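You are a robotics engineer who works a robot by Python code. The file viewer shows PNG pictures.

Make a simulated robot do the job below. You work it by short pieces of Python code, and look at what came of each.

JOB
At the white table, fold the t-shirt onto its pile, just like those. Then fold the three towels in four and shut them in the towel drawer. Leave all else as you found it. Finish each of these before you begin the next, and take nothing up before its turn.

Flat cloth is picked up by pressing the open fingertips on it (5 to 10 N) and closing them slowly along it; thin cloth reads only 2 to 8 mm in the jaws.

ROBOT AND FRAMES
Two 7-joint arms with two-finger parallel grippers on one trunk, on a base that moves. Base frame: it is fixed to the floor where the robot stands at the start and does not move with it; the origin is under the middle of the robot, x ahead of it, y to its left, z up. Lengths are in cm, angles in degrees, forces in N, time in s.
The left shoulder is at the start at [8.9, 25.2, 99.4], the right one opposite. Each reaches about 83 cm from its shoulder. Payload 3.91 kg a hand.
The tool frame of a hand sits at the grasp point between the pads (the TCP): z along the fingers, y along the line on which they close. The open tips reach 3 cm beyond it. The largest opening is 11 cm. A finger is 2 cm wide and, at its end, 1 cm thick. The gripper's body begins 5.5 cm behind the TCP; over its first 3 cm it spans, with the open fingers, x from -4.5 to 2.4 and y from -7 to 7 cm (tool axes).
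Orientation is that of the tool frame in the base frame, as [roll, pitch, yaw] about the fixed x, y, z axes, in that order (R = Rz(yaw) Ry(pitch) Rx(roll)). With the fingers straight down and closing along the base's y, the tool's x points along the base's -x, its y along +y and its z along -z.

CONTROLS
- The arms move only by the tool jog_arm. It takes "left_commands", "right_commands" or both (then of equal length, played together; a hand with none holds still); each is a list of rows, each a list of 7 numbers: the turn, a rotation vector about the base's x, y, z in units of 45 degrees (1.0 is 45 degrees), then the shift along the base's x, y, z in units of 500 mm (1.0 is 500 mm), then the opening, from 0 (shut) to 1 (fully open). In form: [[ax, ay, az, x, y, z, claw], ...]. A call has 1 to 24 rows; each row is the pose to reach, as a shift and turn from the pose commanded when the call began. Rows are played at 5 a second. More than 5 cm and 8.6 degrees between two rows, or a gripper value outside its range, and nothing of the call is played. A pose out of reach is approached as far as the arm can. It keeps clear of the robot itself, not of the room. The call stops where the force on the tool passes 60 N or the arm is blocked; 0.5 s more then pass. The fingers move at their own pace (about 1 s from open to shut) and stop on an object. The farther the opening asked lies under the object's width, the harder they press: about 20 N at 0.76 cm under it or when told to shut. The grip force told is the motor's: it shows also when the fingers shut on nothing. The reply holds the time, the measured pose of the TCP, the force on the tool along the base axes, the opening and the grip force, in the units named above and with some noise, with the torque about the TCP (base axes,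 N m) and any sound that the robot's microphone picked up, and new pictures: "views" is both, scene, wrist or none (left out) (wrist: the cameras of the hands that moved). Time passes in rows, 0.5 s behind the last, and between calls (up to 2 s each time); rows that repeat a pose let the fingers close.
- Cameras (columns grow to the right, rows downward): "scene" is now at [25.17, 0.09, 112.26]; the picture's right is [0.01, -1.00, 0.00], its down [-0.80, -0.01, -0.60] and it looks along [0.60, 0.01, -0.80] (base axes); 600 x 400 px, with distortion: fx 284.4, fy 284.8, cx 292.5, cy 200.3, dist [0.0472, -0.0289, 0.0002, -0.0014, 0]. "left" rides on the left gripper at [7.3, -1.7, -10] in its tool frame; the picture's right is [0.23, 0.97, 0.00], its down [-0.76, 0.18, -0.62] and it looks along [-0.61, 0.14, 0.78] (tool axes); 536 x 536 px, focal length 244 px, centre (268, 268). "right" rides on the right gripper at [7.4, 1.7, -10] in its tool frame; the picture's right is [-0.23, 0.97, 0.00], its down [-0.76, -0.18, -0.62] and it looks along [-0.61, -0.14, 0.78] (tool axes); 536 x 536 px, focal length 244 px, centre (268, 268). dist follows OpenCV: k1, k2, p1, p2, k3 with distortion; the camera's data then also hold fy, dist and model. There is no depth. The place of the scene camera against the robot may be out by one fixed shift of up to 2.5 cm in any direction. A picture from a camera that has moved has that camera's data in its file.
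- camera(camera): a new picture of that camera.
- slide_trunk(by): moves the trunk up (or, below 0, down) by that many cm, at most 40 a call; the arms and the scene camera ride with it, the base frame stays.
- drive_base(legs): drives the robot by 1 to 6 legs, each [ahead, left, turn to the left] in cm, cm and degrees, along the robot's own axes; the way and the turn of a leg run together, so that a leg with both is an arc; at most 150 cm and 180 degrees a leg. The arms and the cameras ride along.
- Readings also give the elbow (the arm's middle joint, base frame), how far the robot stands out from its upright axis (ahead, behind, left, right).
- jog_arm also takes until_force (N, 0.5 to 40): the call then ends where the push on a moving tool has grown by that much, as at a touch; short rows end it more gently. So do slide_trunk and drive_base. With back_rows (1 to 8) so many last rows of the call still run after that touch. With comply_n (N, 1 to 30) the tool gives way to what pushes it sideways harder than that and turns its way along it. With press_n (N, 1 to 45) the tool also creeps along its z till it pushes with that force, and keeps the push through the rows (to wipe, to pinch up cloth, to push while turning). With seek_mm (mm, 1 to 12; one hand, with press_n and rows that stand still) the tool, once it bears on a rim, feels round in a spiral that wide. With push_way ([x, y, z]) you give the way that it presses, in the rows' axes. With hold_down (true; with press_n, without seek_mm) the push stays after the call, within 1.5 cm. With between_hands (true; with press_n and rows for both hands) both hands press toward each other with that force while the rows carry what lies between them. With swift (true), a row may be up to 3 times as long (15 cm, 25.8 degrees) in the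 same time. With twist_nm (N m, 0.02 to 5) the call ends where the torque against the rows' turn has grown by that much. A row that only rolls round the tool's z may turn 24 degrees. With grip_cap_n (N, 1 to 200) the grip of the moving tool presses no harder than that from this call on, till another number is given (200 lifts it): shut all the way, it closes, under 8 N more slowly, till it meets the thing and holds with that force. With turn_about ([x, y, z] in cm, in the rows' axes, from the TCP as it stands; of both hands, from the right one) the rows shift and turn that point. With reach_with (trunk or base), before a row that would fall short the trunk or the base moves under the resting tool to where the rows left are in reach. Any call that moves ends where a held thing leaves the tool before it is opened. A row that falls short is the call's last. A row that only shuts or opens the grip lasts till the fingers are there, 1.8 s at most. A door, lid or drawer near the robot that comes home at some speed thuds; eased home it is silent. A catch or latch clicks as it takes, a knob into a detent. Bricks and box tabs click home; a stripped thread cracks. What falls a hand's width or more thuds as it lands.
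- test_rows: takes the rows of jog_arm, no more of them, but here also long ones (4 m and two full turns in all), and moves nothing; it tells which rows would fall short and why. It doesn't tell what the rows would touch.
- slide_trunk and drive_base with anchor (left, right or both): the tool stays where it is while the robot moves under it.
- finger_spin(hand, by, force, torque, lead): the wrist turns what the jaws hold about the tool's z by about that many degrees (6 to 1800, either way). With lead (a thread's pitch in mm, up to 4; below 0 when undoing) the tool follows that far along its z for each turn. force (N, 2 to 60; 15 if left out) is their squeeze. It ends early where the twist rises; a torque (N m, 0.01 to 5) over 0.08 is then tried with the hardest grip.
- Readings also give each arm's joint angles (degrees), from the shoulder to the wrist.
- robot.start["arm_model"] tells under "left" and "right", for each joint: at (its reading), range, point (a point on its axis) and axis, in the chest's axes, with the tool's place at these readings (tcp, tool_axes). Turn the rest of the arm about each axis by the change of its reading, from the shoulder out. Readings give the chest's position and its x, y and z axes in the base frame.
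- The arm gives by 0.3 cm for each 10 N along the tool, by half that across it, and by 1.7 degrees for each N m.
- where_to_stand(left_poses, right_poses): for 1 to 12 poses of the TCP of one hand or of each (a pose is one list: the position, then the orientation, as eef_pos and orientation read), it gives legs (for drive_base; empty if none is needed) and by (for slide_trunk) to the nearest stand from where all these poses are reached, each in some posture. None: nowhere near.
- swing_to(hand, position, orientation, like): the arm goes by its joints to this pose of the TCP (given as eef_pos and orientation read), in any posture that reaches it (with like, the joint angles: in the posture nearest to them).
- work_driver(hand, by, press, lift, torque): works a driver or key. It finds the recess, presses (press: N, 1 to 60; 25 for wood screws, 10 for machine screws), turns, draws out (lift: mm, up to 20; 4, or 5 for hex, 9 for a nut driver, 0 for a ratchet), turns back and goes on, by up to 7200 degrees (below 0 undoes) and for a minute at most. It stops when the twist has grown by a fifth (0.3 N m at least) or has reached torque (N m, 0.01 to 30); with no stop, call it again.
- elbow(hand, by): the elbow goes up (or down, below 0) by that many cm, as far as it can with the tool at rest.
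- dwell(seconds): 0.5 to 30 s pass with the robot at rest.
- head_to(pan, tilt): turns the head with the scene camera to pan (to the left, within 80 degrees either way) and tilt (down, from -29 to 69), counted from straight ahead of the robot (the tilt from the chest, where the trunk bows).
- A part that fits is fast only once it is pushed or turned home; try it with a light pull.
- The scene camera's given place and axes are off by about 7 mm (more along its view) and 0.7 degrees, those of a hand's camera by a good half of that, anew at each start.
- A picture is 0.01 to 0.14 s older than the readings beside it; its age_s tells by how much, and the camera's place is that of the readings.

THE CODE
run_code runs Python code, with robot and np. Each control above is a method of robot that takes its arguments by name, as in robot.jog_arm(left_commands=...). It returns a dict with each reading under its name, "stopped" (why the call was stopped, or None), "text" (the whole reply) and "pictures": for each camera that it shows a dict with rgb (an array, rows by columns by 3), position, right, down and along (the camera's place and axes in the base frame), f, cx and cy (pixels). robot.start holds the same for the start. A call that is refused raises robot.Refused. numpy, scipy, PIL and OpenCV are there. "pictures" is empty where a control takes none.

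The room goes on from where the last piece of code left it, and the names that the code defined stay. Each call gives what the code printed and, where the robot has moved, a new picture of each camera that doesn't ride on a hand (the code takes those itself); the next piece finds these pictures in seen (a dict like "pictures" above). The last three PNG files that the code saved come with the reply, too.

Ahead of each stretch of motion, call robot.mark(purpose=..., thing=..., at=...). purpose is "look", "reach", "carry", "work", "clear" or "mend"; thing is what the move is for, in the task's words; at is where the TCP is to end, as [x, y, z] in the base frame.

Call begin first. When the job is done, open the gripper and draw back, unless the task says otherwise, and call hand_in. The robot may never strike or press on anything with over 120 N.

Request:
begin()

```text
The code runs in /workdir/runs/start0.
time_s: 0.0
left_eef_pos: [53.84, 26.28, 90.39]
left_orientation: [179.8, 0.0, -179.7]
left_force: [0.0, 0.0, 0.0]
left_wrist_torque: [0.0, 0.0, 0.0]
left_finger_gap: 11.02
left_grip_force: 0.0
left_joint angles: [139.4, 48.5, -91.2, 99.3, 100.1, -97.4, 51.7]
left_elbow: [32.5, 48.12, 104.99]
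right_eef_pos: [56.32, -20.5, 86.37]
right_orientation: [-179.7, -0.1, 179.8]
right_force: [0.0, 0.0, 0.0]
right_wrist_torque: [0.0, 0.0, 0.0]
right_finger_gap: 11.02
right_grip_force: 0.1
right_joint angles: [129.1, 38.9, -84.2, 94.0, 92.9, -97.8, 55.7]
right_elbow: [36.58, -43.82, 101.19]
trunk travel left (down, up): [-25.3, 26.1]
robot x, y, heading: [-0.12, -0.17, -0.0]
stands out: [61.0, 32.0, 55.0, 51.0]
chest position: [7.27, -0.02, 100.61]
chest axes: [[0.8086, 0.0, -0.5884], [0.0, 1.0, 0.0], [0.5884, 0.0, 0.8086]]
head pan, tilt: [0.6, 53.4]
at 0 s; pictures: scene
```

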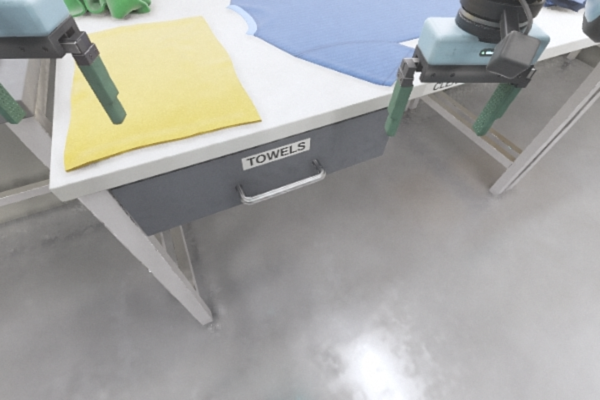

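```python
from PIL import Image
import cv2, json
s=robot.start
print({k:v for k,v in s.items() if k not in('pictures','text')})
def save(p,name,scale=1):
    im=Image.fromarray(p['rgb'])
    if scale!=1: im=im.resize((int(im.width*scale),int(im.height*scale)),Image.LANCZOS)
    im.save(name)
for c in ['left','right']:
    r=robot.camera(camera=c)
    p=r['pictures'][c]
    print({k:v for k,v in p.items() if k!='rgb'})
    save(p,c+'.png')
print({k:v for k,v in s['pictures']['scene'].items() if k!='rgb'})
```

```text
{'stopped': None, 'time_s': 0.0, 'left_eef_pos': [53.84, 26.28, 90.39], 'left_orientation': [179.8, 0.0, -179.7], 'left_force': [0.0, 0.0, 0.0], 'left_wrist_torque': [0.0, 0.0, 0.0], 'left_finger_gap': 11.02, 'left_grip_force': 0.0, 'left_joint angles': [139.4, 48.5, -91.2, 99.3, 100.1, -97.4, 51.7], 'left_elbow': [32.5, 48.12, 104.99], 'right_eef_pos': [56.32, -20.5, 86.37], 'right_orientation': [-179.7, -0.1, 179.8], 'right_force': [0.0, 0.0, 0.0], 'right_wrist_torque': [0.0, 0.0, 0.0], 'right_finger_gap': 11.02, 'right_grip_force': 0.1, 'right_joint angles': [129.1, 38.9, -84.2, 94.0, 92.9, -97.8, 55.7], 'right_elbow': [36.58, -43.82, 101.19], 'trunk travel left (down, up)': [-25.3, 26.1], 'robot x, y, heading': [-0.12, -0.17, -0.0], 'stands out': [61.0, 32.0, 55.0, 51.0], 'chest position': [7.27, -0.02, 100.61], 'chest axes': [[0.8086, 0.0, -0.5884], [0.0, 1.0, 0.0], [0.5884, 0.0, 0.8086]], 'head pan, tilt': [0.6, 53.4], 'arm_model': {'left': {'at': [139.45, 48.49, -91.23, 99.28, 100.13, -97.37, 51.66], 'range': [[-66.0, 170.0], [-23.0, 147.0], [-147.0, 147.0], [2.0, 144.0], [-164.0, 164.0], [-115.0, 115.0], [-172.0, 172.0]], 'point': [[2.0, 18.2, 0.0], [2.0, 25.2, 0.0], [6.3, 32.68, 5.03], [17.85, 48.13, 18.42], [23.57, 42.42, 24.77], [32.49, 26.23, 34.51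], [35.72, 26.25, 30.06]], 'axis': [[0.0, -1.0, 0.0], [-0.7598, 0.0, 0.6502], [-0.4309, -0.7489, -0.5035], [0.7492, 0.0142, -0.6622], [-0.427, 0.7747, -0.4665], [-0.6303, -0.6248, -0.4607], [-0.5882, -0.0029, 0.8087]], 'slides': [False, False, False, False, False, False, False], 'tcp': [43.66, 26.29, 19.15], 'tool_axes': [[-0.8087, -0.0057, -0.5882], [-0.0064, 1.0, -0.001], [0.5882, 0.0029, -0.8087]]}, 'right': {'at': [129.11, 38.89, -84.24, 94.01, 92.88, -97.79, 55.67], 'range': [[-66.0, 170.0], [-23.0, 147.0], [-147.0, 147.0], [2.0, 144.0], [-164.0, 164.0], [-115.0, 115.0], [-172.0, 172.0]], 'point': [[2.0, -18.2, 0.0], [2.0, -25.2, 0.0], [8.03, -31.47, 4.9], [23.36, -43.77, 17.75], [28.98, -37.46, 23.61], [36.88, -20.41, 32.73], [40.1, -20.43, 28.28]], 'axis': [[0.0, -1.0, 0.0], [0.6308, 0.0, -0.776], [0.604, -0.6278, 0.491], [-0.6765, -0.0782, 0.7323], [0.3781, 0.8164, 0.4365], [0.6652, -0.5675, 0.4853], [0.5867, -0.0048, -0.8098]], 'slides': [False, False, False, False, False, False, False], 'tcp': [48.02, -20.5, 17.34], 'tool_axes': [[-0.8098, 0.0044, -0.5867], [0.0064, 1.0, -0.0014], [0.5867, -0.0048, -0.8098]]}}}
{'position': array([ 46.57,  24.53, 100.41]), 'right': array([-0.2318,  0.9727,  0.0035]), 'down': array([0.7613, 0.1792, 0.6232]), 'along': array([ 0.6055,  0.1471, -0.7821]), 'f': 244.4, 'cx': 268.0, 'cy': 268.0, 'age_s': 0.019}
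{'position': array([ 48.94, -18.71,  96.43]), 'right': array([ 0.2323,  0.9726, -0.0047]), 'down': array([ 0.7624, -0.1791,  0.6218]), 'along': array([ 0.6039, -0.148 , -0.7831]), 'f': 244.4, 'cx': 268.0, 'cy': 268.0, 'age_s': 0.033}
{'position': array([2.5170e+01, 9.0000e-02, 1.1226e+02]), 'right': array([ 0.0102, -0.9999,  0.    ]), 'down': array([-0.8025, -0.0082, -0.5965]), 'along': array([ 0.5965,  0.0061, -0.8026]), 'f': 284.4, 'cx': 292.5, 'cy': 200.3, 'fy': 284.8, 'dist': array([ 0.0472, -0.0289,  0.0002, -0.0014,  0.    ]), 'model': 'radial', 'age_s': 0.019}
at 0 s; pictures: left.png, right.png
```

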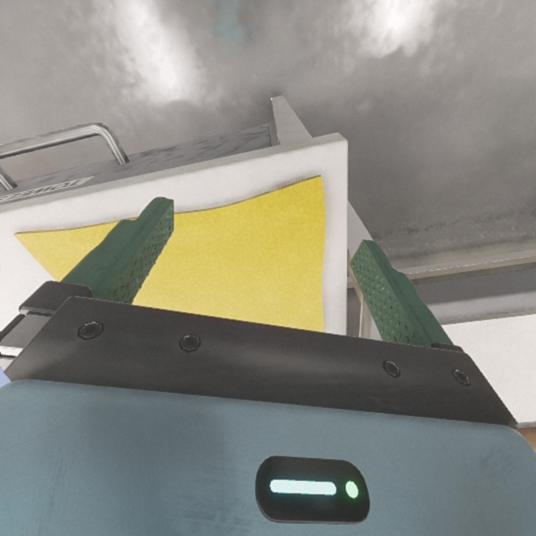

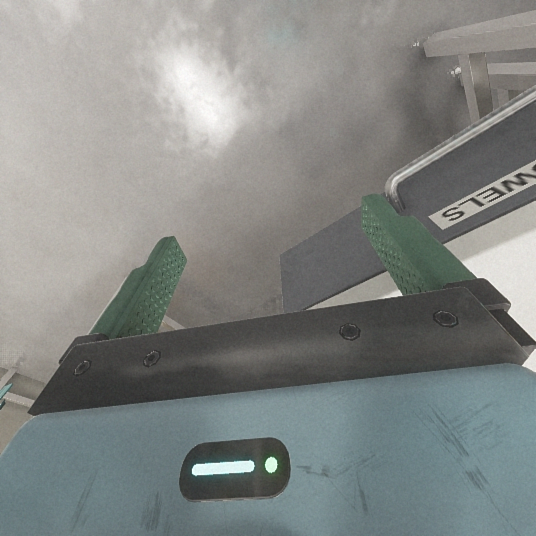

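```python
robot.mark(purpose="look",thing="white table",at=[56.3,-20.5,86.4])
r=robot.head_to(pan=-15,tilt=25)
print(r['text'])
P1=r['pictures']['scene']
save(P1,'s1.png',2)
```

```text
time_s: 1.3
left_eef_pos: [53.84, 26.28, 90.39]
left_orientation: [179.8, 0.0, -179.7]
left_force: [-0.2, 0.2, -0.1]
left_wrist_torque: [-0.03, -0.03, 0.0]
left_finger_gap: 11.02
left_grip_force: 0.0
left_joint angles: [139.4, 48.5, -91.2, 99.3, 100.1, -97.4, 51.7]
left_elbow: [32.5, 48.12, 104.99]
right_eef_pos: [56.32, -20.5, 86.37]
right_orientation: [-179.7, -0.1, 179.8]
right_force: [0.0, 0.0, 0.0]
right_wrist_torque: [0.0, -0.01, 0.0]
right_finger_gap: 11.02
right_grip_force: 0.1
right_joint angles: [129.1, 38.9, -84.2, 94.0, 92.9, -97.8, 55.7]
right_elbow: [36.58, -43.82, 101.19]
trunk travel left (down, up): [-25.3, 26.1]
robot x, y, heading: [-0.12, -0.17, -0.0]
stands out: [61.0, 32.0, 55.0, 51.0]
chest position: [7.27, -0.02, 100.61]
chest axes: [[0.8086, 0.0, -0.5884], [0.0, 1.0, 0.0], [0.5884, 0.0, 0.8086]]
head pan, tilt: [-15.0, 25.0]
at 1 s; pictures: scene, s1.png
```

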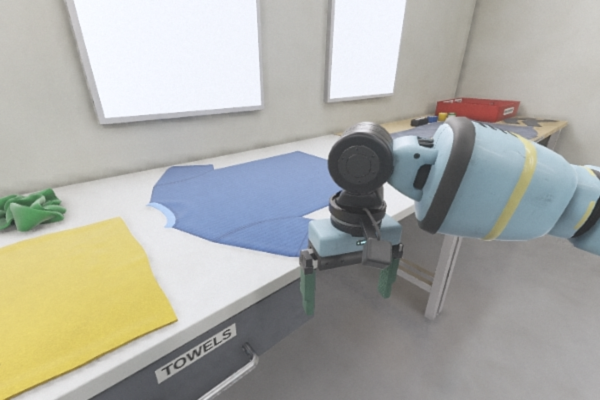

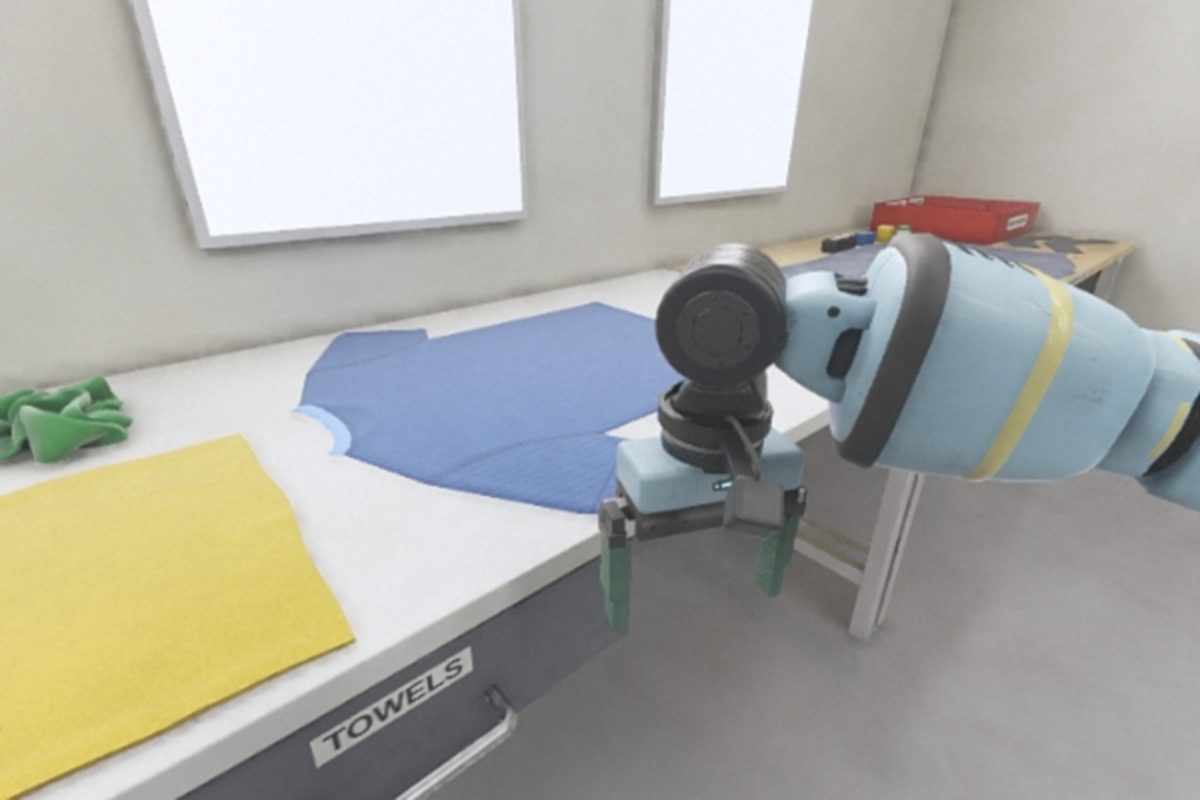

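```python
def ray(p,u,v):
    fx=p['f']; fy=p.get('fy',fx)
    if 'dist' in p and p['dist'] is not None:
        K=np.array([[fx,0,p['cx']],[0,fy,p['cy']],[0,0,1.]])
        xy=cv2.undistortPoints(np.array([[[u,v]]],float),K,np.array(p['dist'],float))[0,0]
    else: xy=[(u-p['cx'])/fx,(v-p['cy'])/fy]
    d=xy[0]*np.array(p['right'])+xy[1]*np.array(p['down'])+np.array(p['along'])
    return np.array(p['position'],float),d/np.linalg.norm(d)
def onz(p,u,v,z):
    o,d=ray(p,u,v); return o+d*(z-o[2])/d[2]
def tri(*obs):
    A=np.zeros((3,3));b=np.zeros(3)
    for p,u,v in obs:
        o,d=ray(p,u,v);M=np.eye(3)-np.outer(d,d);A+=M;b+=M@o
    x=np.linalg.solve(A,b)
    return x,[float(np.linalg.norm(np.cross(x-ray(p,u,v)[0],ray(p,u,v)[1]))) for p,u,v in obs]
def proj(p,X):
    X=np.atleast_2d(X).astype(float)-np.array(p['position'])
    x=X@np.array(p['right']);y=X@np.array(p['down']);z=X@np.array(p['along'])
    x=x/z;y=y/z
    if 'dist' in p and p['dist'] is not None:
        k1,k2,p1,p2,k3=p['dist'];r2=x*x+y*y;c=1+k1*r2+k2*r2*r2+k3*r2**3
        x,y=x*c+2*p1*x*y+p2*(r2+2*x*x),y*c+p1*(r2+2*y*y)+2*p2*x*y
    return np.stack([x*p['f']+p['cx'],y*p.get('fy',p['f'])+p['cy']],-1)
P0=s['pictures']['scene']
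L0=robot.camera(camera='left')['pictures']['left']
R0=robot.camera(camera='right')['pictures']['right']
print(tri((P0,65,171),(L0,322,176)))
print(tri((P0,262,120),(L0,14,234)))
print(tri((P0,50,189),(L0,347,138)))
robot.mark(purpose="look",thing="towels",at=[53.8,26.3,90.4])
r=robot.head_to(pan=30,tilt=28)
P2=r['pictures']['scene']
save(P2,'s2.png',2)
```

```text
(array([50.45843703, 29.36225905, 84.53940779]), [0.36578508369664225, 0.3657850836966393])
(array([62.65266408,  5.55405393, 82.43427492]), [0.666899438671424, 0.6668994386714295])
(array([48.07539773, 30.34405605, 83.826296  ]), [0.4988910922299497, 0.49889109222995304])
at 3 s; pictures: scene, s2.png
```

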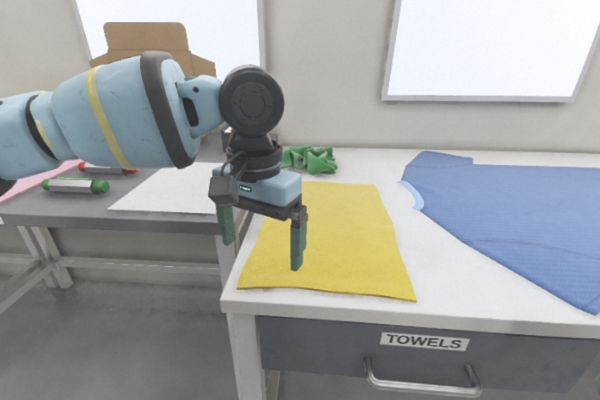

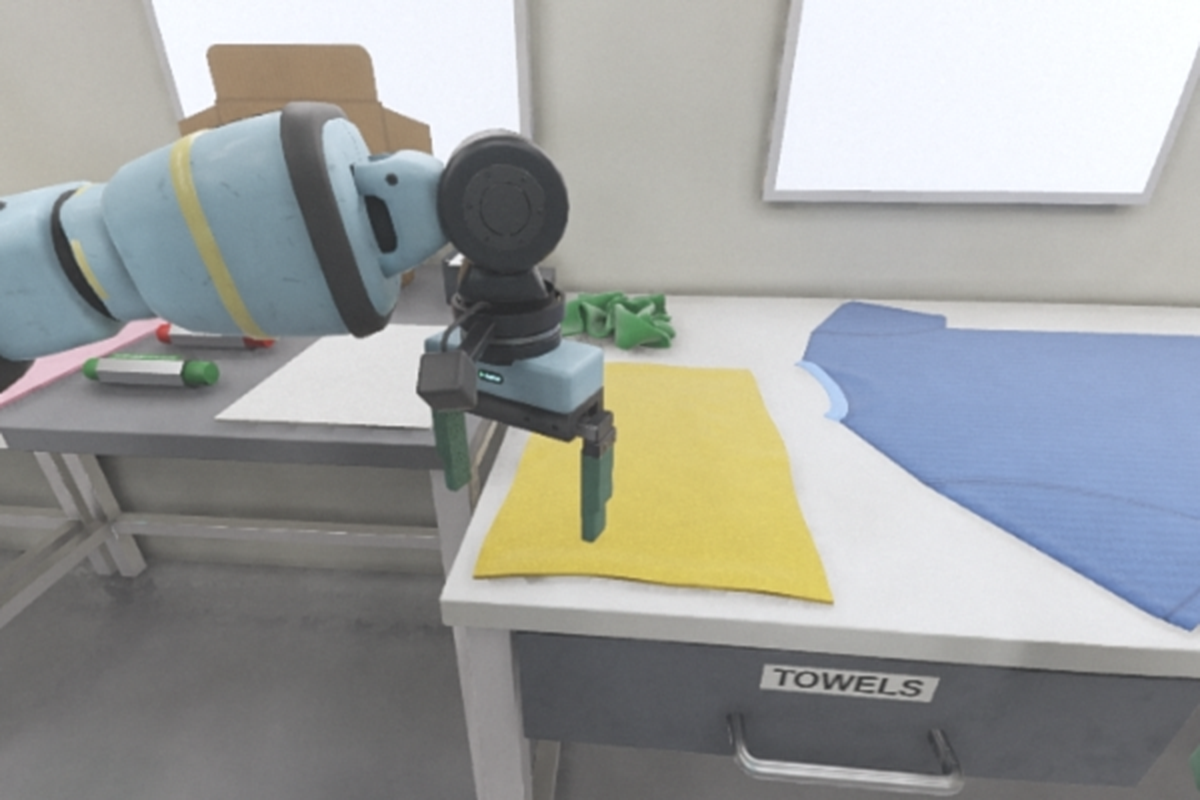

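```python
for z in (80,82,84):
    a=onz(P2,221,299,z);b=onz(P2,599,325,z);c=onz(P0,50,189,z);d=onz(P0,392,93,z)
    print(z,a,b,np.degrees(np.arctan2(*(b-a)[[1,0]])),c,d,np.degrees(np.arctan2(*(d-c)[[1,0]])))
print(robot.test_rows(left_commands=[[0,0,0,0,0,0.2,1]])['text'] if False else '')
robot.mark(purpose="look",thing="white table",at=[56.3,-20.5,110])
r=robot.slide_trunk(by=25)
print(r['text'])
r=robot.head_to(pan=-5,tilt=45)
P3=r['pictures']['scene']
print({k:v for k,v in P3.items() if k!='rgb'})
save(P3,'s3.png',2)
```

```text
80 [50.17634163 33.5587369  80.        ] [ 74.94906551 -19.55518914  80.        ] -64.99530987008717 [50.8045244  34.87612262 80.        ] [ 75.22068382 -18.70455125  80.        ] -65.50173588746037
82 [48.88511974 32.07202687 82.        ] [ 72.3209454  -18.17552432  82.        ] -64.99530987008717 [49.21527924 32.71951242 82.        ] [ 72.1177276  -17.53935899  82.        ] -65.50173588746037
84 [47.59389785 30.58531683 84.        ] [ 69.6928253  -16.79585949  84.        ] -64.99530987008715 [47.62603408 30.56290221 84.        ] [ 69.01477139 -16.37416672  84.        ] -65.50173588746037

time_s: 6.5
left_eef_pos: [53.84, 26.29, 115.22]
left_orientation: [179.9, -0.1, -179.7]
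left_force: [-0.1, -0.1, -0.4]
left_wrist_torque: [0.01, -0.01, -0.01]
left_finger_gap: 11.02
left_grip_force: 0.1
left_joint angles: [94.9, 36.0, -64.7, 78.7, 81.0, -111.1, 40.4]
left_elbow: [29.89, 42.6, 123.71]
right_eef_pos: [56.36, -20.48, 111.14]
right_orientation: [-179.8, -0.3, 179.8]
right_force: [0.2, 0.1, 0.0]
right_wrist_torque: [-0.02, 0.03, 0.0]
right_finger_gap: 11.02
right_grip_force: 0.1
right_joint angles: [90.2, 25.8, -62.3, 71.3, 73.4, -109.1, 40.8]
right_elbow: [32.21, -37.31, 121.09]
trunk travel left (down, up): [-50.3, 1.1]
robot x, y, heading: [-0.11, -0.17, -0.0]
stands out: [62.0, 28.0, 50.0, 45.0]
chest position: [-0.6, -0.01, 125.33]
chest axes: [[0.9847, 0.0, -0.1741], [0.0, 1.0, 0.0001], [0.1741, -0.0001, 0.9847]]
head pan, tilt: [30.0, 28.1]
{'position': array([ 13.07,  -0.91, 141.17]), 'right': array([-0.0871, -0.9962,  0.    ]), 'down': array([-0.705 ,  0.0617, -0.7066]), 'along': array([ 0.7039, -0.0616, -0.7077]), 'f': 284.4, 'cx': 292.5, 'cy': 200.3, 'fy': 284.8, 'dist': array([ 0.0472, -0.0289,  0.0002, -0.0014,  0.    ]), 'model': 'radial', 'age_s': 0.029}
at 8 s; pictures: scene, s3.png
```

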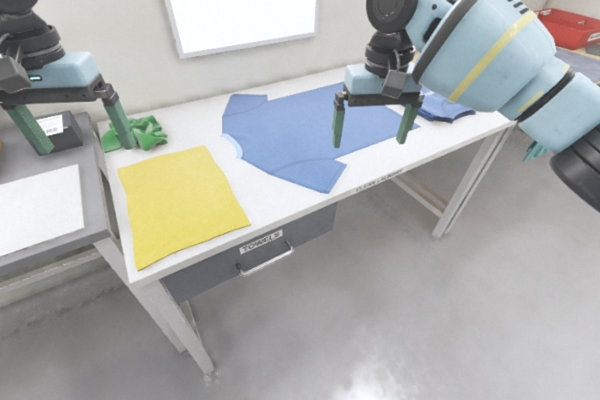

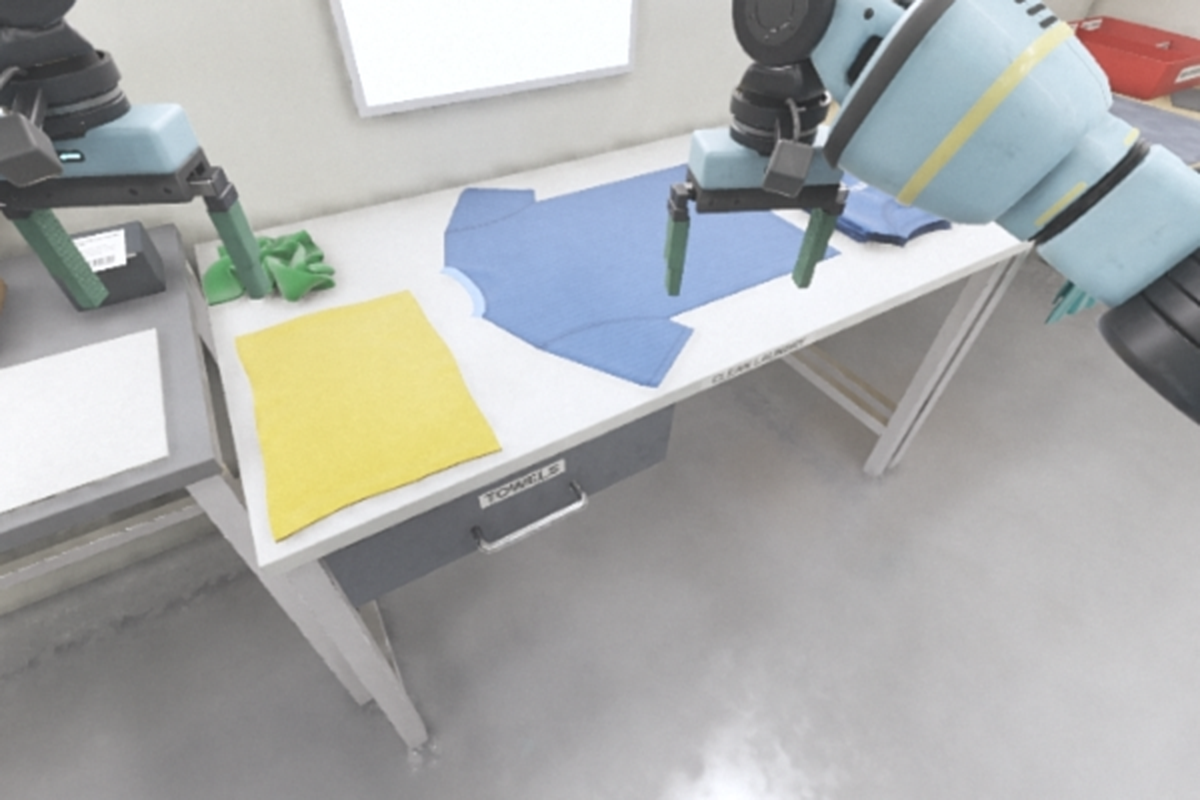

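```python
print(tri((P0,65,171),(P3,138,270.5),(P2,237,288.5)))
print(tri((P0,262,120),(P3,250.5,225),(P2,416.5,301)))
print(tri((P0,50,189),(P3,130,283.5),(P2,221,299)))
print(tri((P0,202,15),(P3,205,145.5),(P2,375,184.5),(P1,120,217)))
```

```text
(array([51.31702098, 30.98636813, 83.04339471]), [0.16466123318976425, 0.22471329648395036, 0.3479159016373805])
(array([61.81187927,  5.46061453, 83.95667411]), [0.23923632258654262, 0.3653789326076124, 0.1275754645209036])
(array([48.75918365, 32.21255729, 82.30047058]), [0.1780935508943006, 0.25383090124913005, 0.2946906361950642])
(array([100.08068551,  22.10019312,  83.60529804]), [0.17868670783537208, 0.20765350812796513, 0.01942706877883104, 0.1726826571468178])
at 8 s; pictures: none, as the robot has not moved
```

```python
TH=np.radians(24.8); O=np.array([48.4,31.7,0.]); ZT=82.8
def Rz(a): return np.array([[np.cos(a),-np.sin(a),0],[np.sin(a),np.cos(a),0],[0,0,1]])
def T2B(p): return O+Rz(TH)@np.array(p,float)
def B2T(p): return Rz(TH).T@(np.array(p,float)-O)
def ortho(p,name,xr=(-10,85),yr=(-190,20),z=None,sc=6,grid=10,ret=False):
    z=ZT if z is None else z
    W=int((yr[1]-yr[0])*sc);H=int((xr[1]-xr[0])*sc)
    yy=yr[1]-(np.arange(W)+.5)/sc; xx=xr[1]-(np.arange(H)+.5)/sc
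    Y,X=np.meshgrid(yy,xx)
    Pt=np.stack([X.ravel(),Y.ravel(),np.full(X.size,z)],-1)@Rz(TH).T+O
    uv=proj(p,Pt)
    D=Pt-np.array(p['position']); dz=D@np.array(p['along'])
    bad=(dz<=0)|(np.linalg.norm(D,axis=1)>2.2*dz)
    uv[bad]=-10
    uv=uv.reshape(H,W,2).astype(np.float32)
    im=cv2.remap(np.ascontiguousarray(p['rgb']),uv[...,0],uv[...,1],cv2.INTER_CUBIC)
    raw=im.copy()
    if grid:
        ov=im.copy()
        for x in range(int(np.ceil(xr[0]/grid))*grid,int(xr[1])+1,grid):
            r_=int((xr[1]-x)*sc);cv2.line(ov,(0,r_),(W,r_),(255,0,0),1)
        for y in range(int(np.ceil(yr[0]/grid))*grid,int(yr[1])+1,grid):
            c_=int((yr[1]-y)*sc);cv2.line(ov,(c_,0),(c_,H),(255,0,0),1)
        im=cv2.addWeighted(ov,.25,im,.75,0)
        for x in range(int(np.ceil(xr[0]/grid))*grid,int(xr[1])+1,grid):
            cv2.putText(im,str(x),(2,int((xr[1]-x)*sc)-2),0,.4,(200,0,0),1)
        for y in range(int(np.ceil(yr[0]/grid))*grid,int(yr[1])+1,grid):
            cv2.putText(im,str(y),(int((yr[1]-y)*sc)+2,12),0,.4,(200,0,0),1)
    if name: Image.fromarray(im).save(name)
    if ret: return raw
ortho(P3,'o.png')
```

```text
at 8 s; pictures: o.png
```

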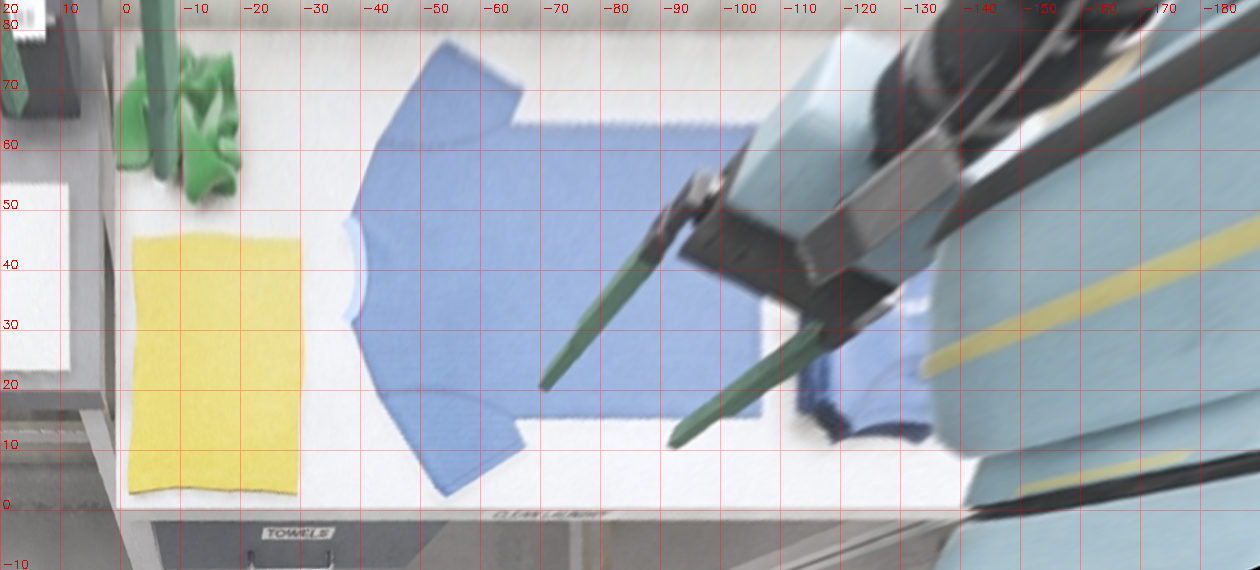

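```python
robot.mark(purpose="look",thing="floor along the white table",at=[56.3,-20.5,111])
r=robot.head_to(pan=-55,tilt=45)
P4=r['pictures']['scene']
save(P4,'s4.png',2)
print(B2T([0,0,0]))
```

```text
[-57.23306097  -8.47506528   0.        ]
at 9 s; pictures: scene, s4.png
```

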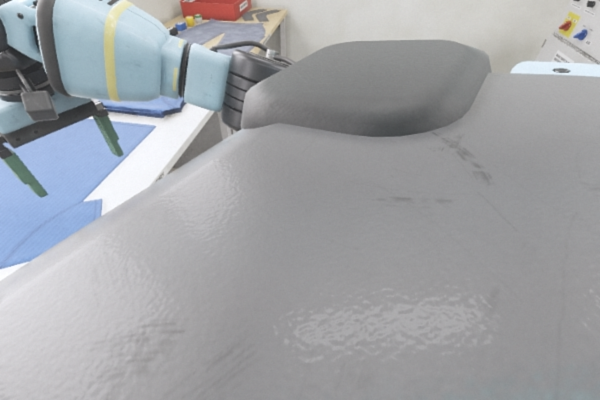

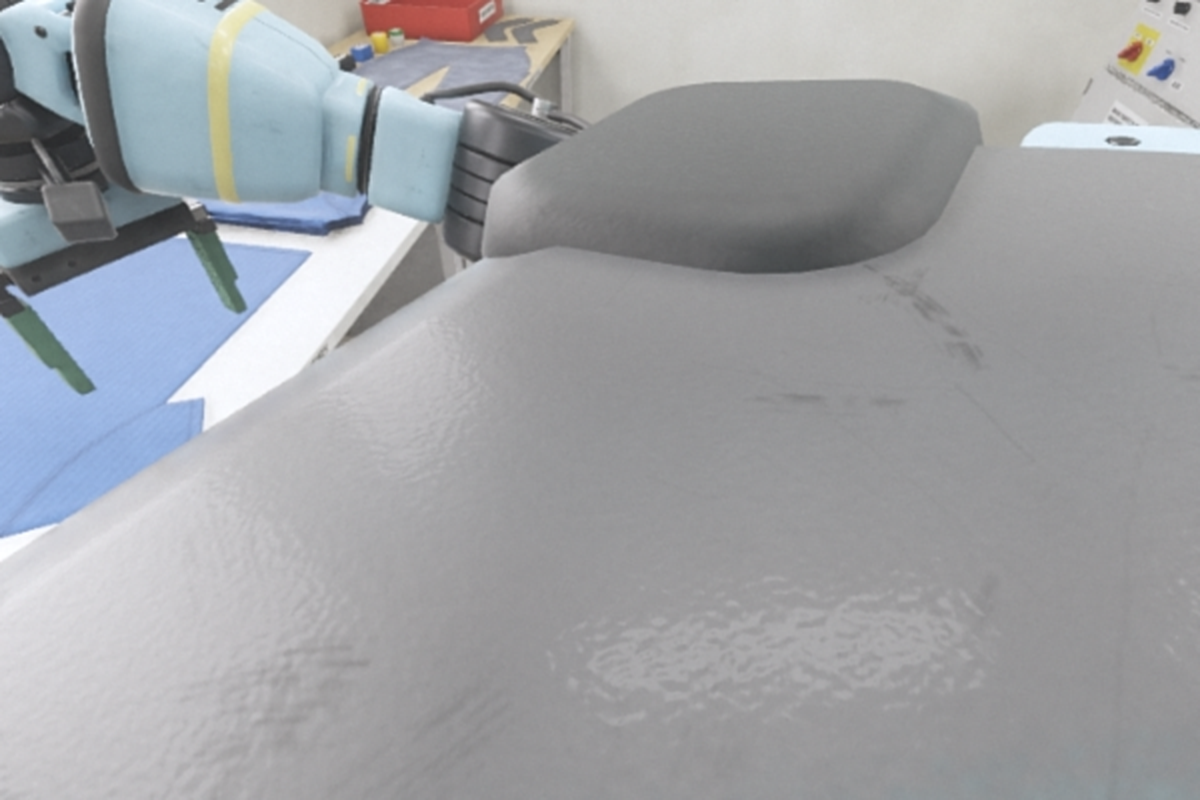

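```python
def basepose(r): return np.array(r['robot x, y, heading'],float)
def leg_to(cur,xy,head):
    th=np.radians(head-cur[2]); d=Rz(np.radians(cur[2]))[:2,:2].T@(np.array(xy[:2])-cur[:2])
    if abs(th)>1e-3:
        V=np.array([[np.sin(th)/th,-(1-np.cos(th))/th],[(1-np.cos(th))/th,np.sin(th)/th]])
        d=np.linalg.solve(V,d)
    return [float(d[0]),float(d[1]),float(np.degrees(th))]
r=robot.head_to(pan=0,tilt=45)
cur=basepose(r)
tgt=T2B([-45,-112,0])
lg=leg_to(cur,tgt,24.8);print(tgt,lg)
robot.mark(purpose="look",thing="t-shirt pile",at=[float(x) for x in T2B([11,-132,111])])
r=robot.drive_base(legs=[lg])
print(r['text'])
P5=r['pictures']['scene']
save(P5,'s5.png',2)
ortho(P5,'o.png')
```

```text
[ 54.5286467  -88.84642131   0.        ] [34.601335486689976, -99.11470953942003, 24.8]
time_s: 20.3
left_eef_pos: [92.07, -43.34, 115.4]
left_orientation: [179.9, 0.1, -155.3]
left_force: [0.0, -0.5, 0.3]
left_wrist_torque: [0.06, -0.01, 0.0]
left_finger_gap: 11.02
left_grip_force: 0.0
left_joint angles: [95.0, 36.0, -64.6, 78.8, 81.0, -111.1, 40.4]
left_elbow: [63.51, -38.39, 123.79]
right_eef_pos: [113.65, -84.96, 111.35]
right_orientation: [-179.8, -0.1, -155.9]
right_force: [0.0, 0.1, -0.1]
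right_wrist_torque: [-0.01, -0.01, 0.0]
right_finger_gap: 11.02
right_grip_force: 0.1
right_joint angles: [90.3, 25.9, -62.3, 71.4, 73.5, -109.2, 40.8]
right_elbow: [98.68, -110.32, 121.1]
trunk travel left (down, up): [-50.3, 1.2]
robot x, y, heading: [53.67, -89.54, 24.3]
stands out: [62.0, 28.0, 50.0, 45.0]
chest position: [53.29, -89.76, 125.33]
chest axes: [[0.8972, 0.4061, -0.1735], [-0.4124, 0.911, -0.0002], [0.158, 0.0717, 0.9848]]
head pan, tilt: [0.0, 45.1]
at 20 s; pictures: scene, s5.png, o.png
```

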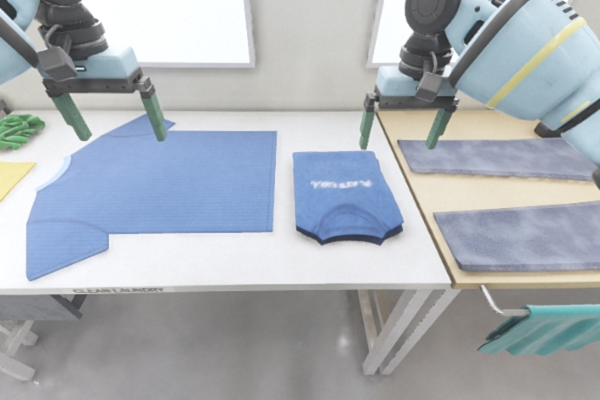

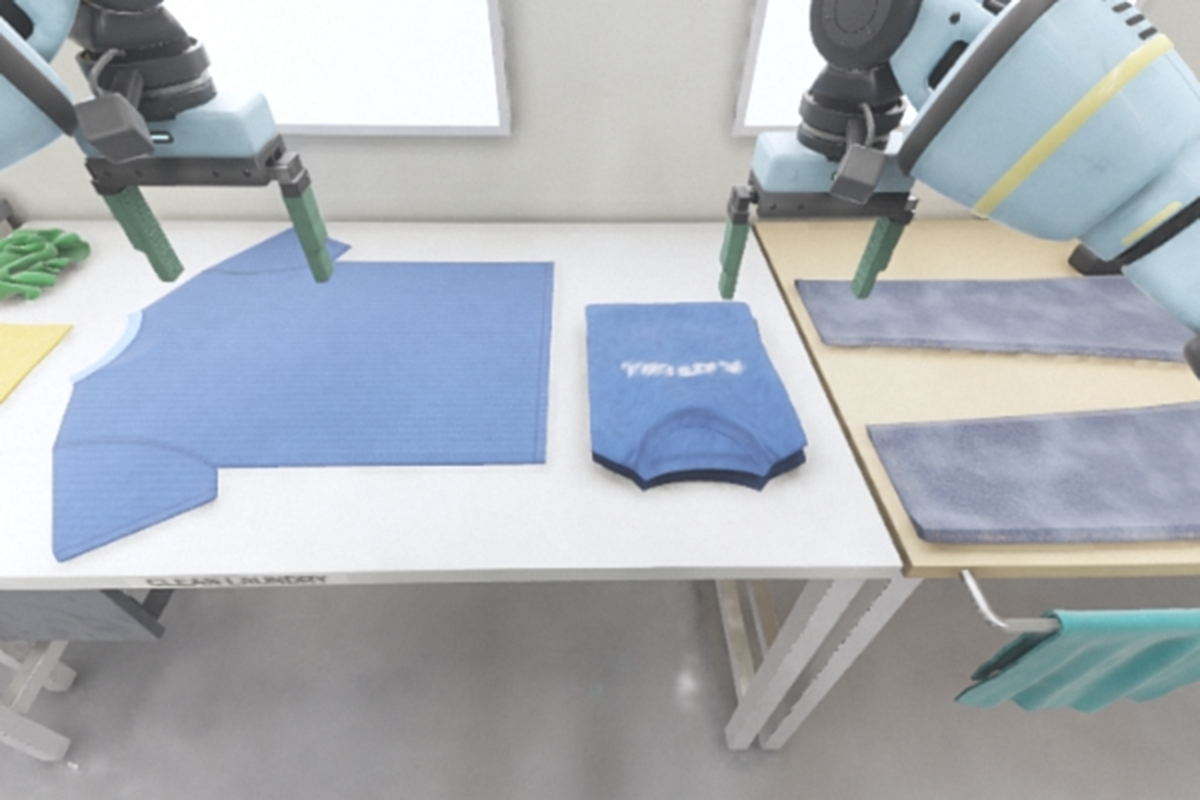

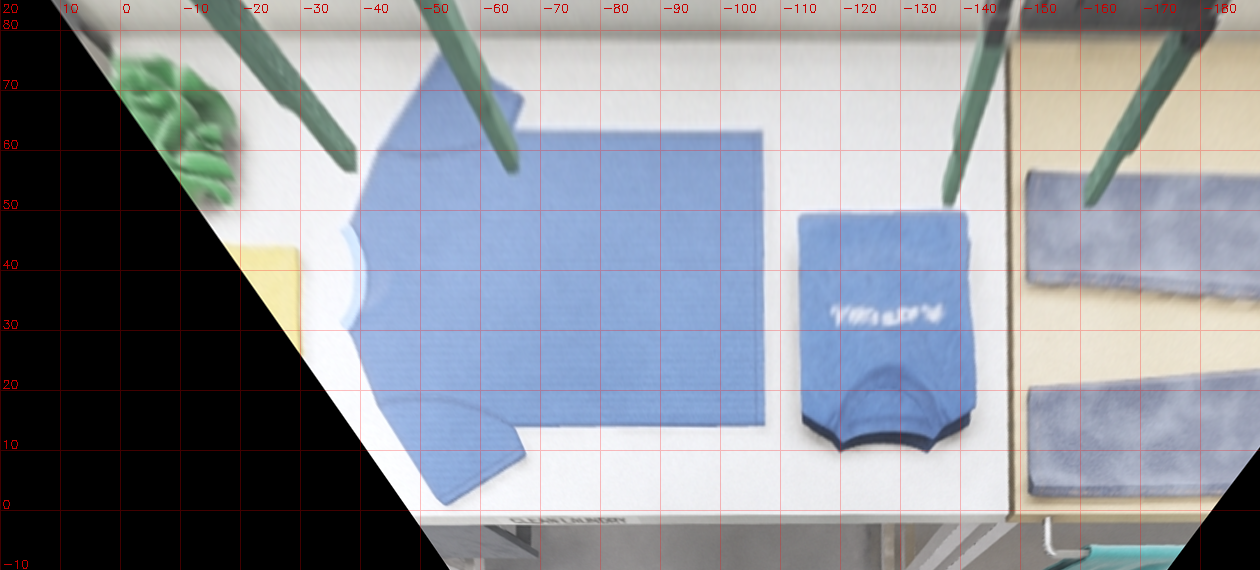

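```python
def crop(p,box,sc):
    im=Image.fromarray(p['rgb']).crop(box); return im.resize((int(im.width*sc),int(im.height*sc)),Image.BICUBIC)
def stack_avg(cam,n=6):
    ps=[robot.camera(camera=cam)['pictures'][cam] for i in range(n)]
    p=dict(ps[-1]); p['rgb']=np.clip(np.mean([q['rgb'].astype(float) for q in ps],0),0,255).astype(np.uint8); return p
P5=stack_avg('scene')
crop(P5,(270,130,430,260),7).save('a.png')
a=crop(P3,(90,100,270,290),5); b=crop(P2,(260,130,360,190),7)
W=Image.new('RGB',(1600,950));W.paste(a,(0,0));W.paste(b,(900,0));W.paste(crop(P5,(0,100,70,210),4.5),(900,430));W.save('b.png')
R1=robot.camera(camera='right')['pictures']['right']; L1=robot.camera(camera='left')['pictures']['left']
Image.fromarray(np.hstack([L1['rgb'],R1['rgb']])).save('c.png')
```

```text
at 20 s; pictures: a.png, b.png, c.png
```

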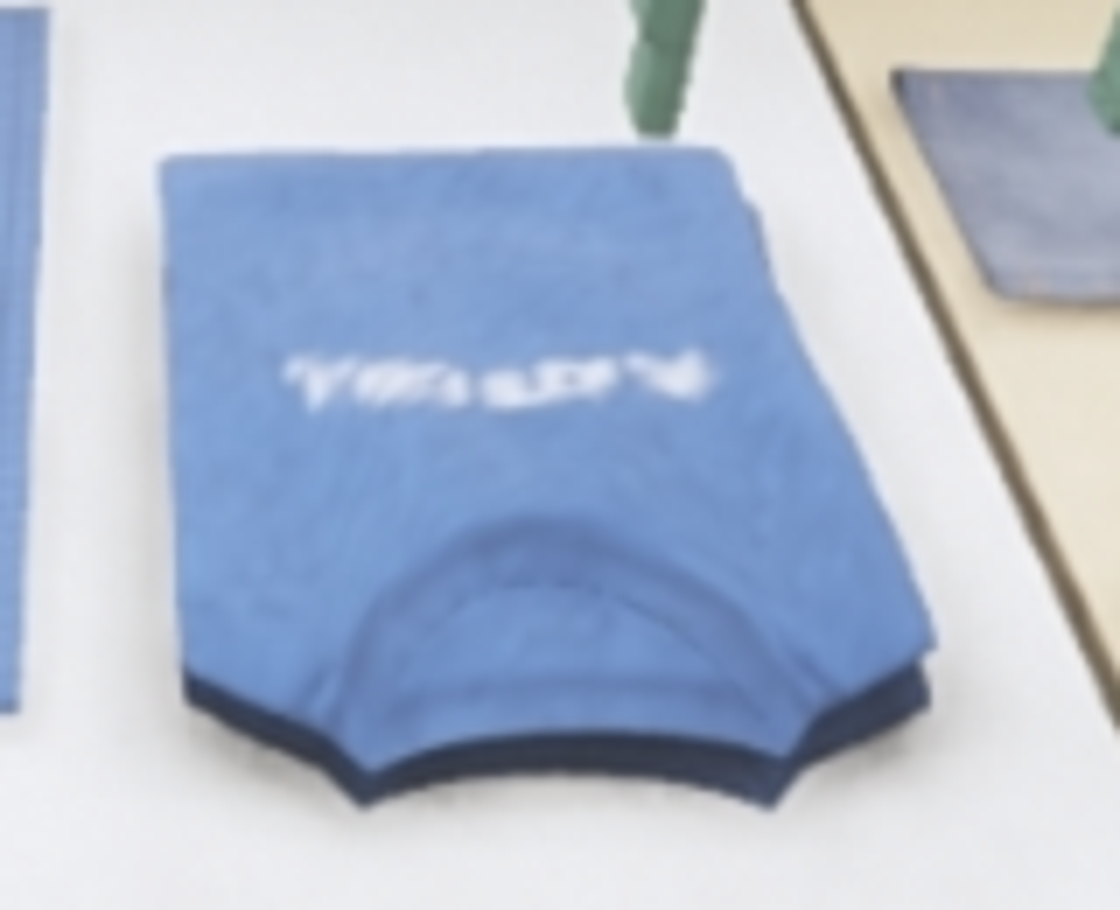

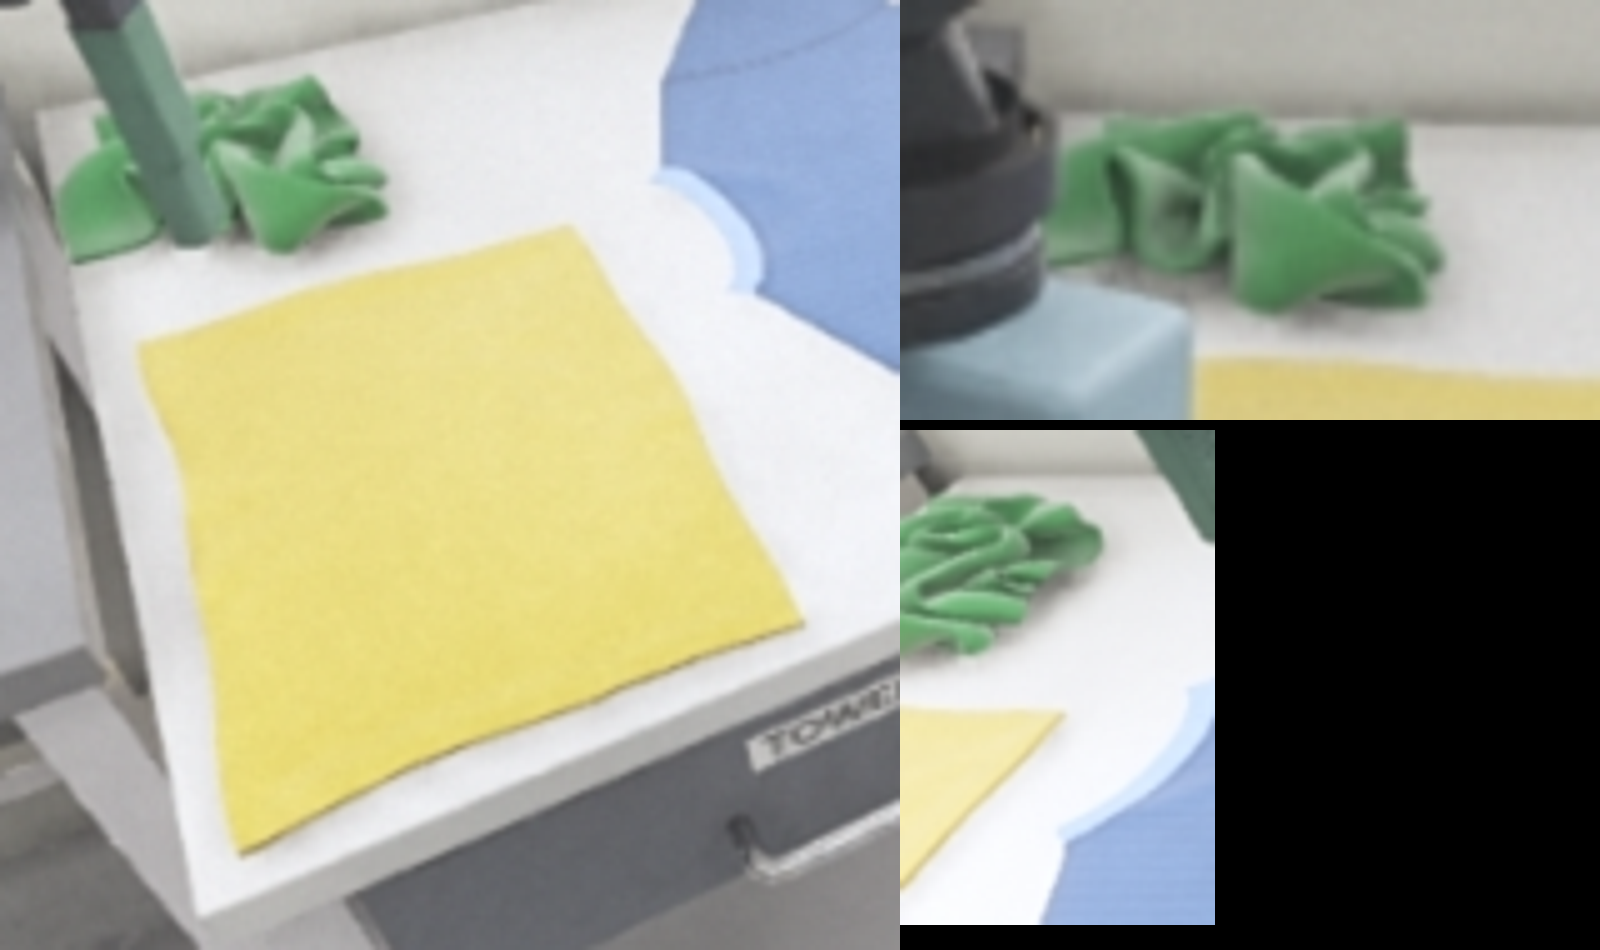

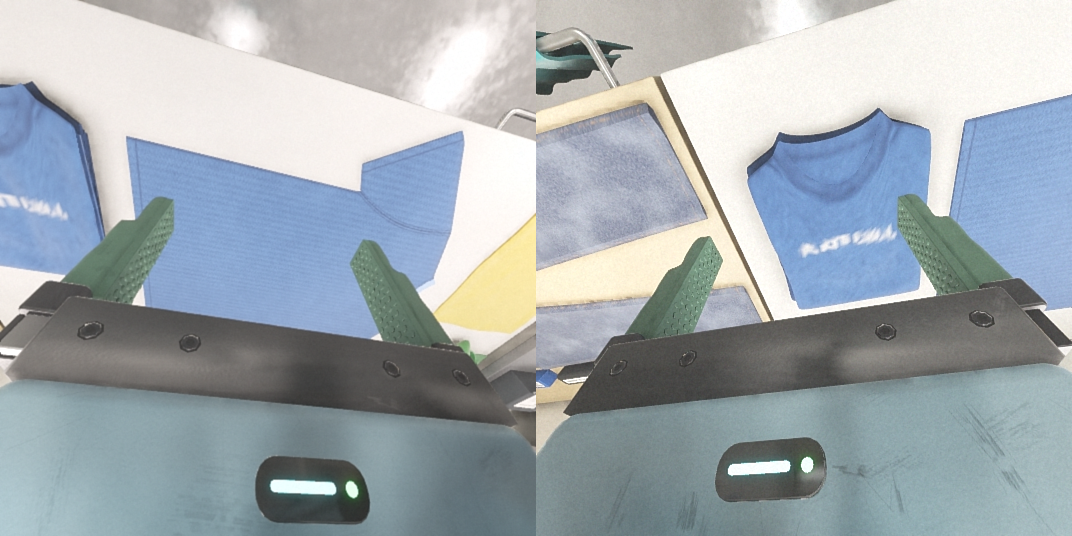

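```python
def show(x): return (np.round(B2T(x[0]),1),np.round(x[1],2))
# pile top corners
print('collarL',show(tri((P5,270+368/7,130+772/7),(R1,879-536,109))))
print('collarR',show(tri((P5,270+787/7,130+760/7),(R1,779-536,133))))
print('farR',show(tri((P5,270+722/7,130+150/7),(R1,797-536,307))))
print('nearR',show(tri((P5,270+935/7,130+640/7),(R1,748-536,171))))
print('nearL',show(tri((P5,270+182/7,130+660/7),(R1,930-536,129))))
print('hem near',show(tri((P5,272.5,231.5),(R1,965-536,120),(L1,127,137))))
print('sleeve',show(tri((P5,28.5,280),(L1,463,131))))
print('armpit',show(tri((P5,108.5,233.5),(L1,361,192))))
print('table corner',show(tri((P5,451,284),(R1,660-536,78))))
robot.mark(purpose="look",thing="room under the white table",at=r['right_eef_pos'])
r=robot.head_to(pan=0,tilt=69)
P6=r['pictures']['scene'];print(r['head pan, tilt'],P6['position'],P6['along'])
```

```text
collarL (array([   9.5, -121.5,   83.4]), array([1.51, 1.51]))
collarR (array([   8.2, -135.1,   86.7]), array([0.99, 0.99]))
farR (array([  37.2, -139.2,   90.2]), array([2.18, 2.18]))
nearR (array([  10.6, -139.7,   90.3]), array([0.85, 0.85]))
nearL (array([  13.6, -115. ,   84.2]), array([1.74, 1.74]))
hem near (array([  14.3, -108.7,   80.5]), array([1.71, 1.53, 0.26]))
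sleeve (array([  0.5, -56.3,  83.5]), array([1.21, 1.21]))
armpit (array([ 12.3, -68.4,  85.1]), array([0.82, 0.82]))
table corner (array([  -0.9, -148.6,   82.6]), array([0.52, 0.52]))
[0.0, 68.8] [ 62.51 -85.64 137.54] [ 0.3302  0.1492 -0.932 ]
at 22 s; pictures: scene
```

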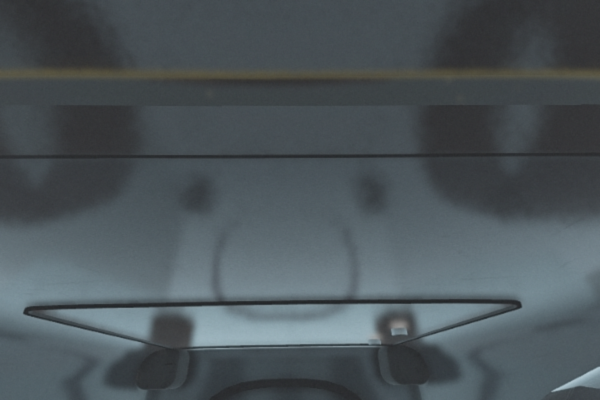

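```python
r=robot.head_to(pan=0,tilt=52)
P7=stack_avg('scene',4)
from scipy.spatial.transform import Rotation as Rot
def Rof(o): return Rot.from_euler('xyz',o,degrees=True).as_matrix()
def tipbox(pos,ori,gap,side):
    R=Rof(ori);pos=np.array(pos)
    return np.array([pos+R@np.array([a,side*(gap/2+b),3.0]) for a,b in((-1,0),(1,0),(1,1),(-1,1))])
sets=[(P0,[53.84,26.28,90.39],[179.8,0,-179.7]),(P0,[56.32,-20.5,86.37],[-179.7,-.1,179.8]),
(P1,[56.32,-20.5,86.37],[-179.7,-.1,179.8]),(P2,[53.84,26.28,90.39],[179.8,0,-179.7]),
(P3,[53.84,26.29,115.22],[179.9,-.1,-179.7]),(P3,[56.36,-20.48,111.14],[-179.8,-.3,179.8]),
(P5,[92.07,-43.34,115.4],[179.9,.1,-155.3]),(P5,[113.65,-84.96,111.35],[-179.8,-.1,-155.9])]
W=Image.new('RGB',(1280,1280));k=0
from PIL import ImageDraw
for p,pos,ori in sets:
    for side in(1,-1):
        uv=proj(p,tipbox(pos,ori,11.02,side));c=uv.mean(0);x0,y0=int(c[0])-20,int(c[1])-20
        im=crop(p,(x0,y0,x0+40,y0+40),8);d=ImageDraw.Draw(im)
        d.polygon([((u-x0+.5)*8,(v-y0+.5)*8) for u,v in uv],outline='red');d.text((2,2),f'{k} {x0},{y0}',fill='red')
        W.paste(im,(320*(k%4),320*(k//4)));k+=1
W.save('a.png')
```

```text
at 23 s; pictures: scene, a.png
```

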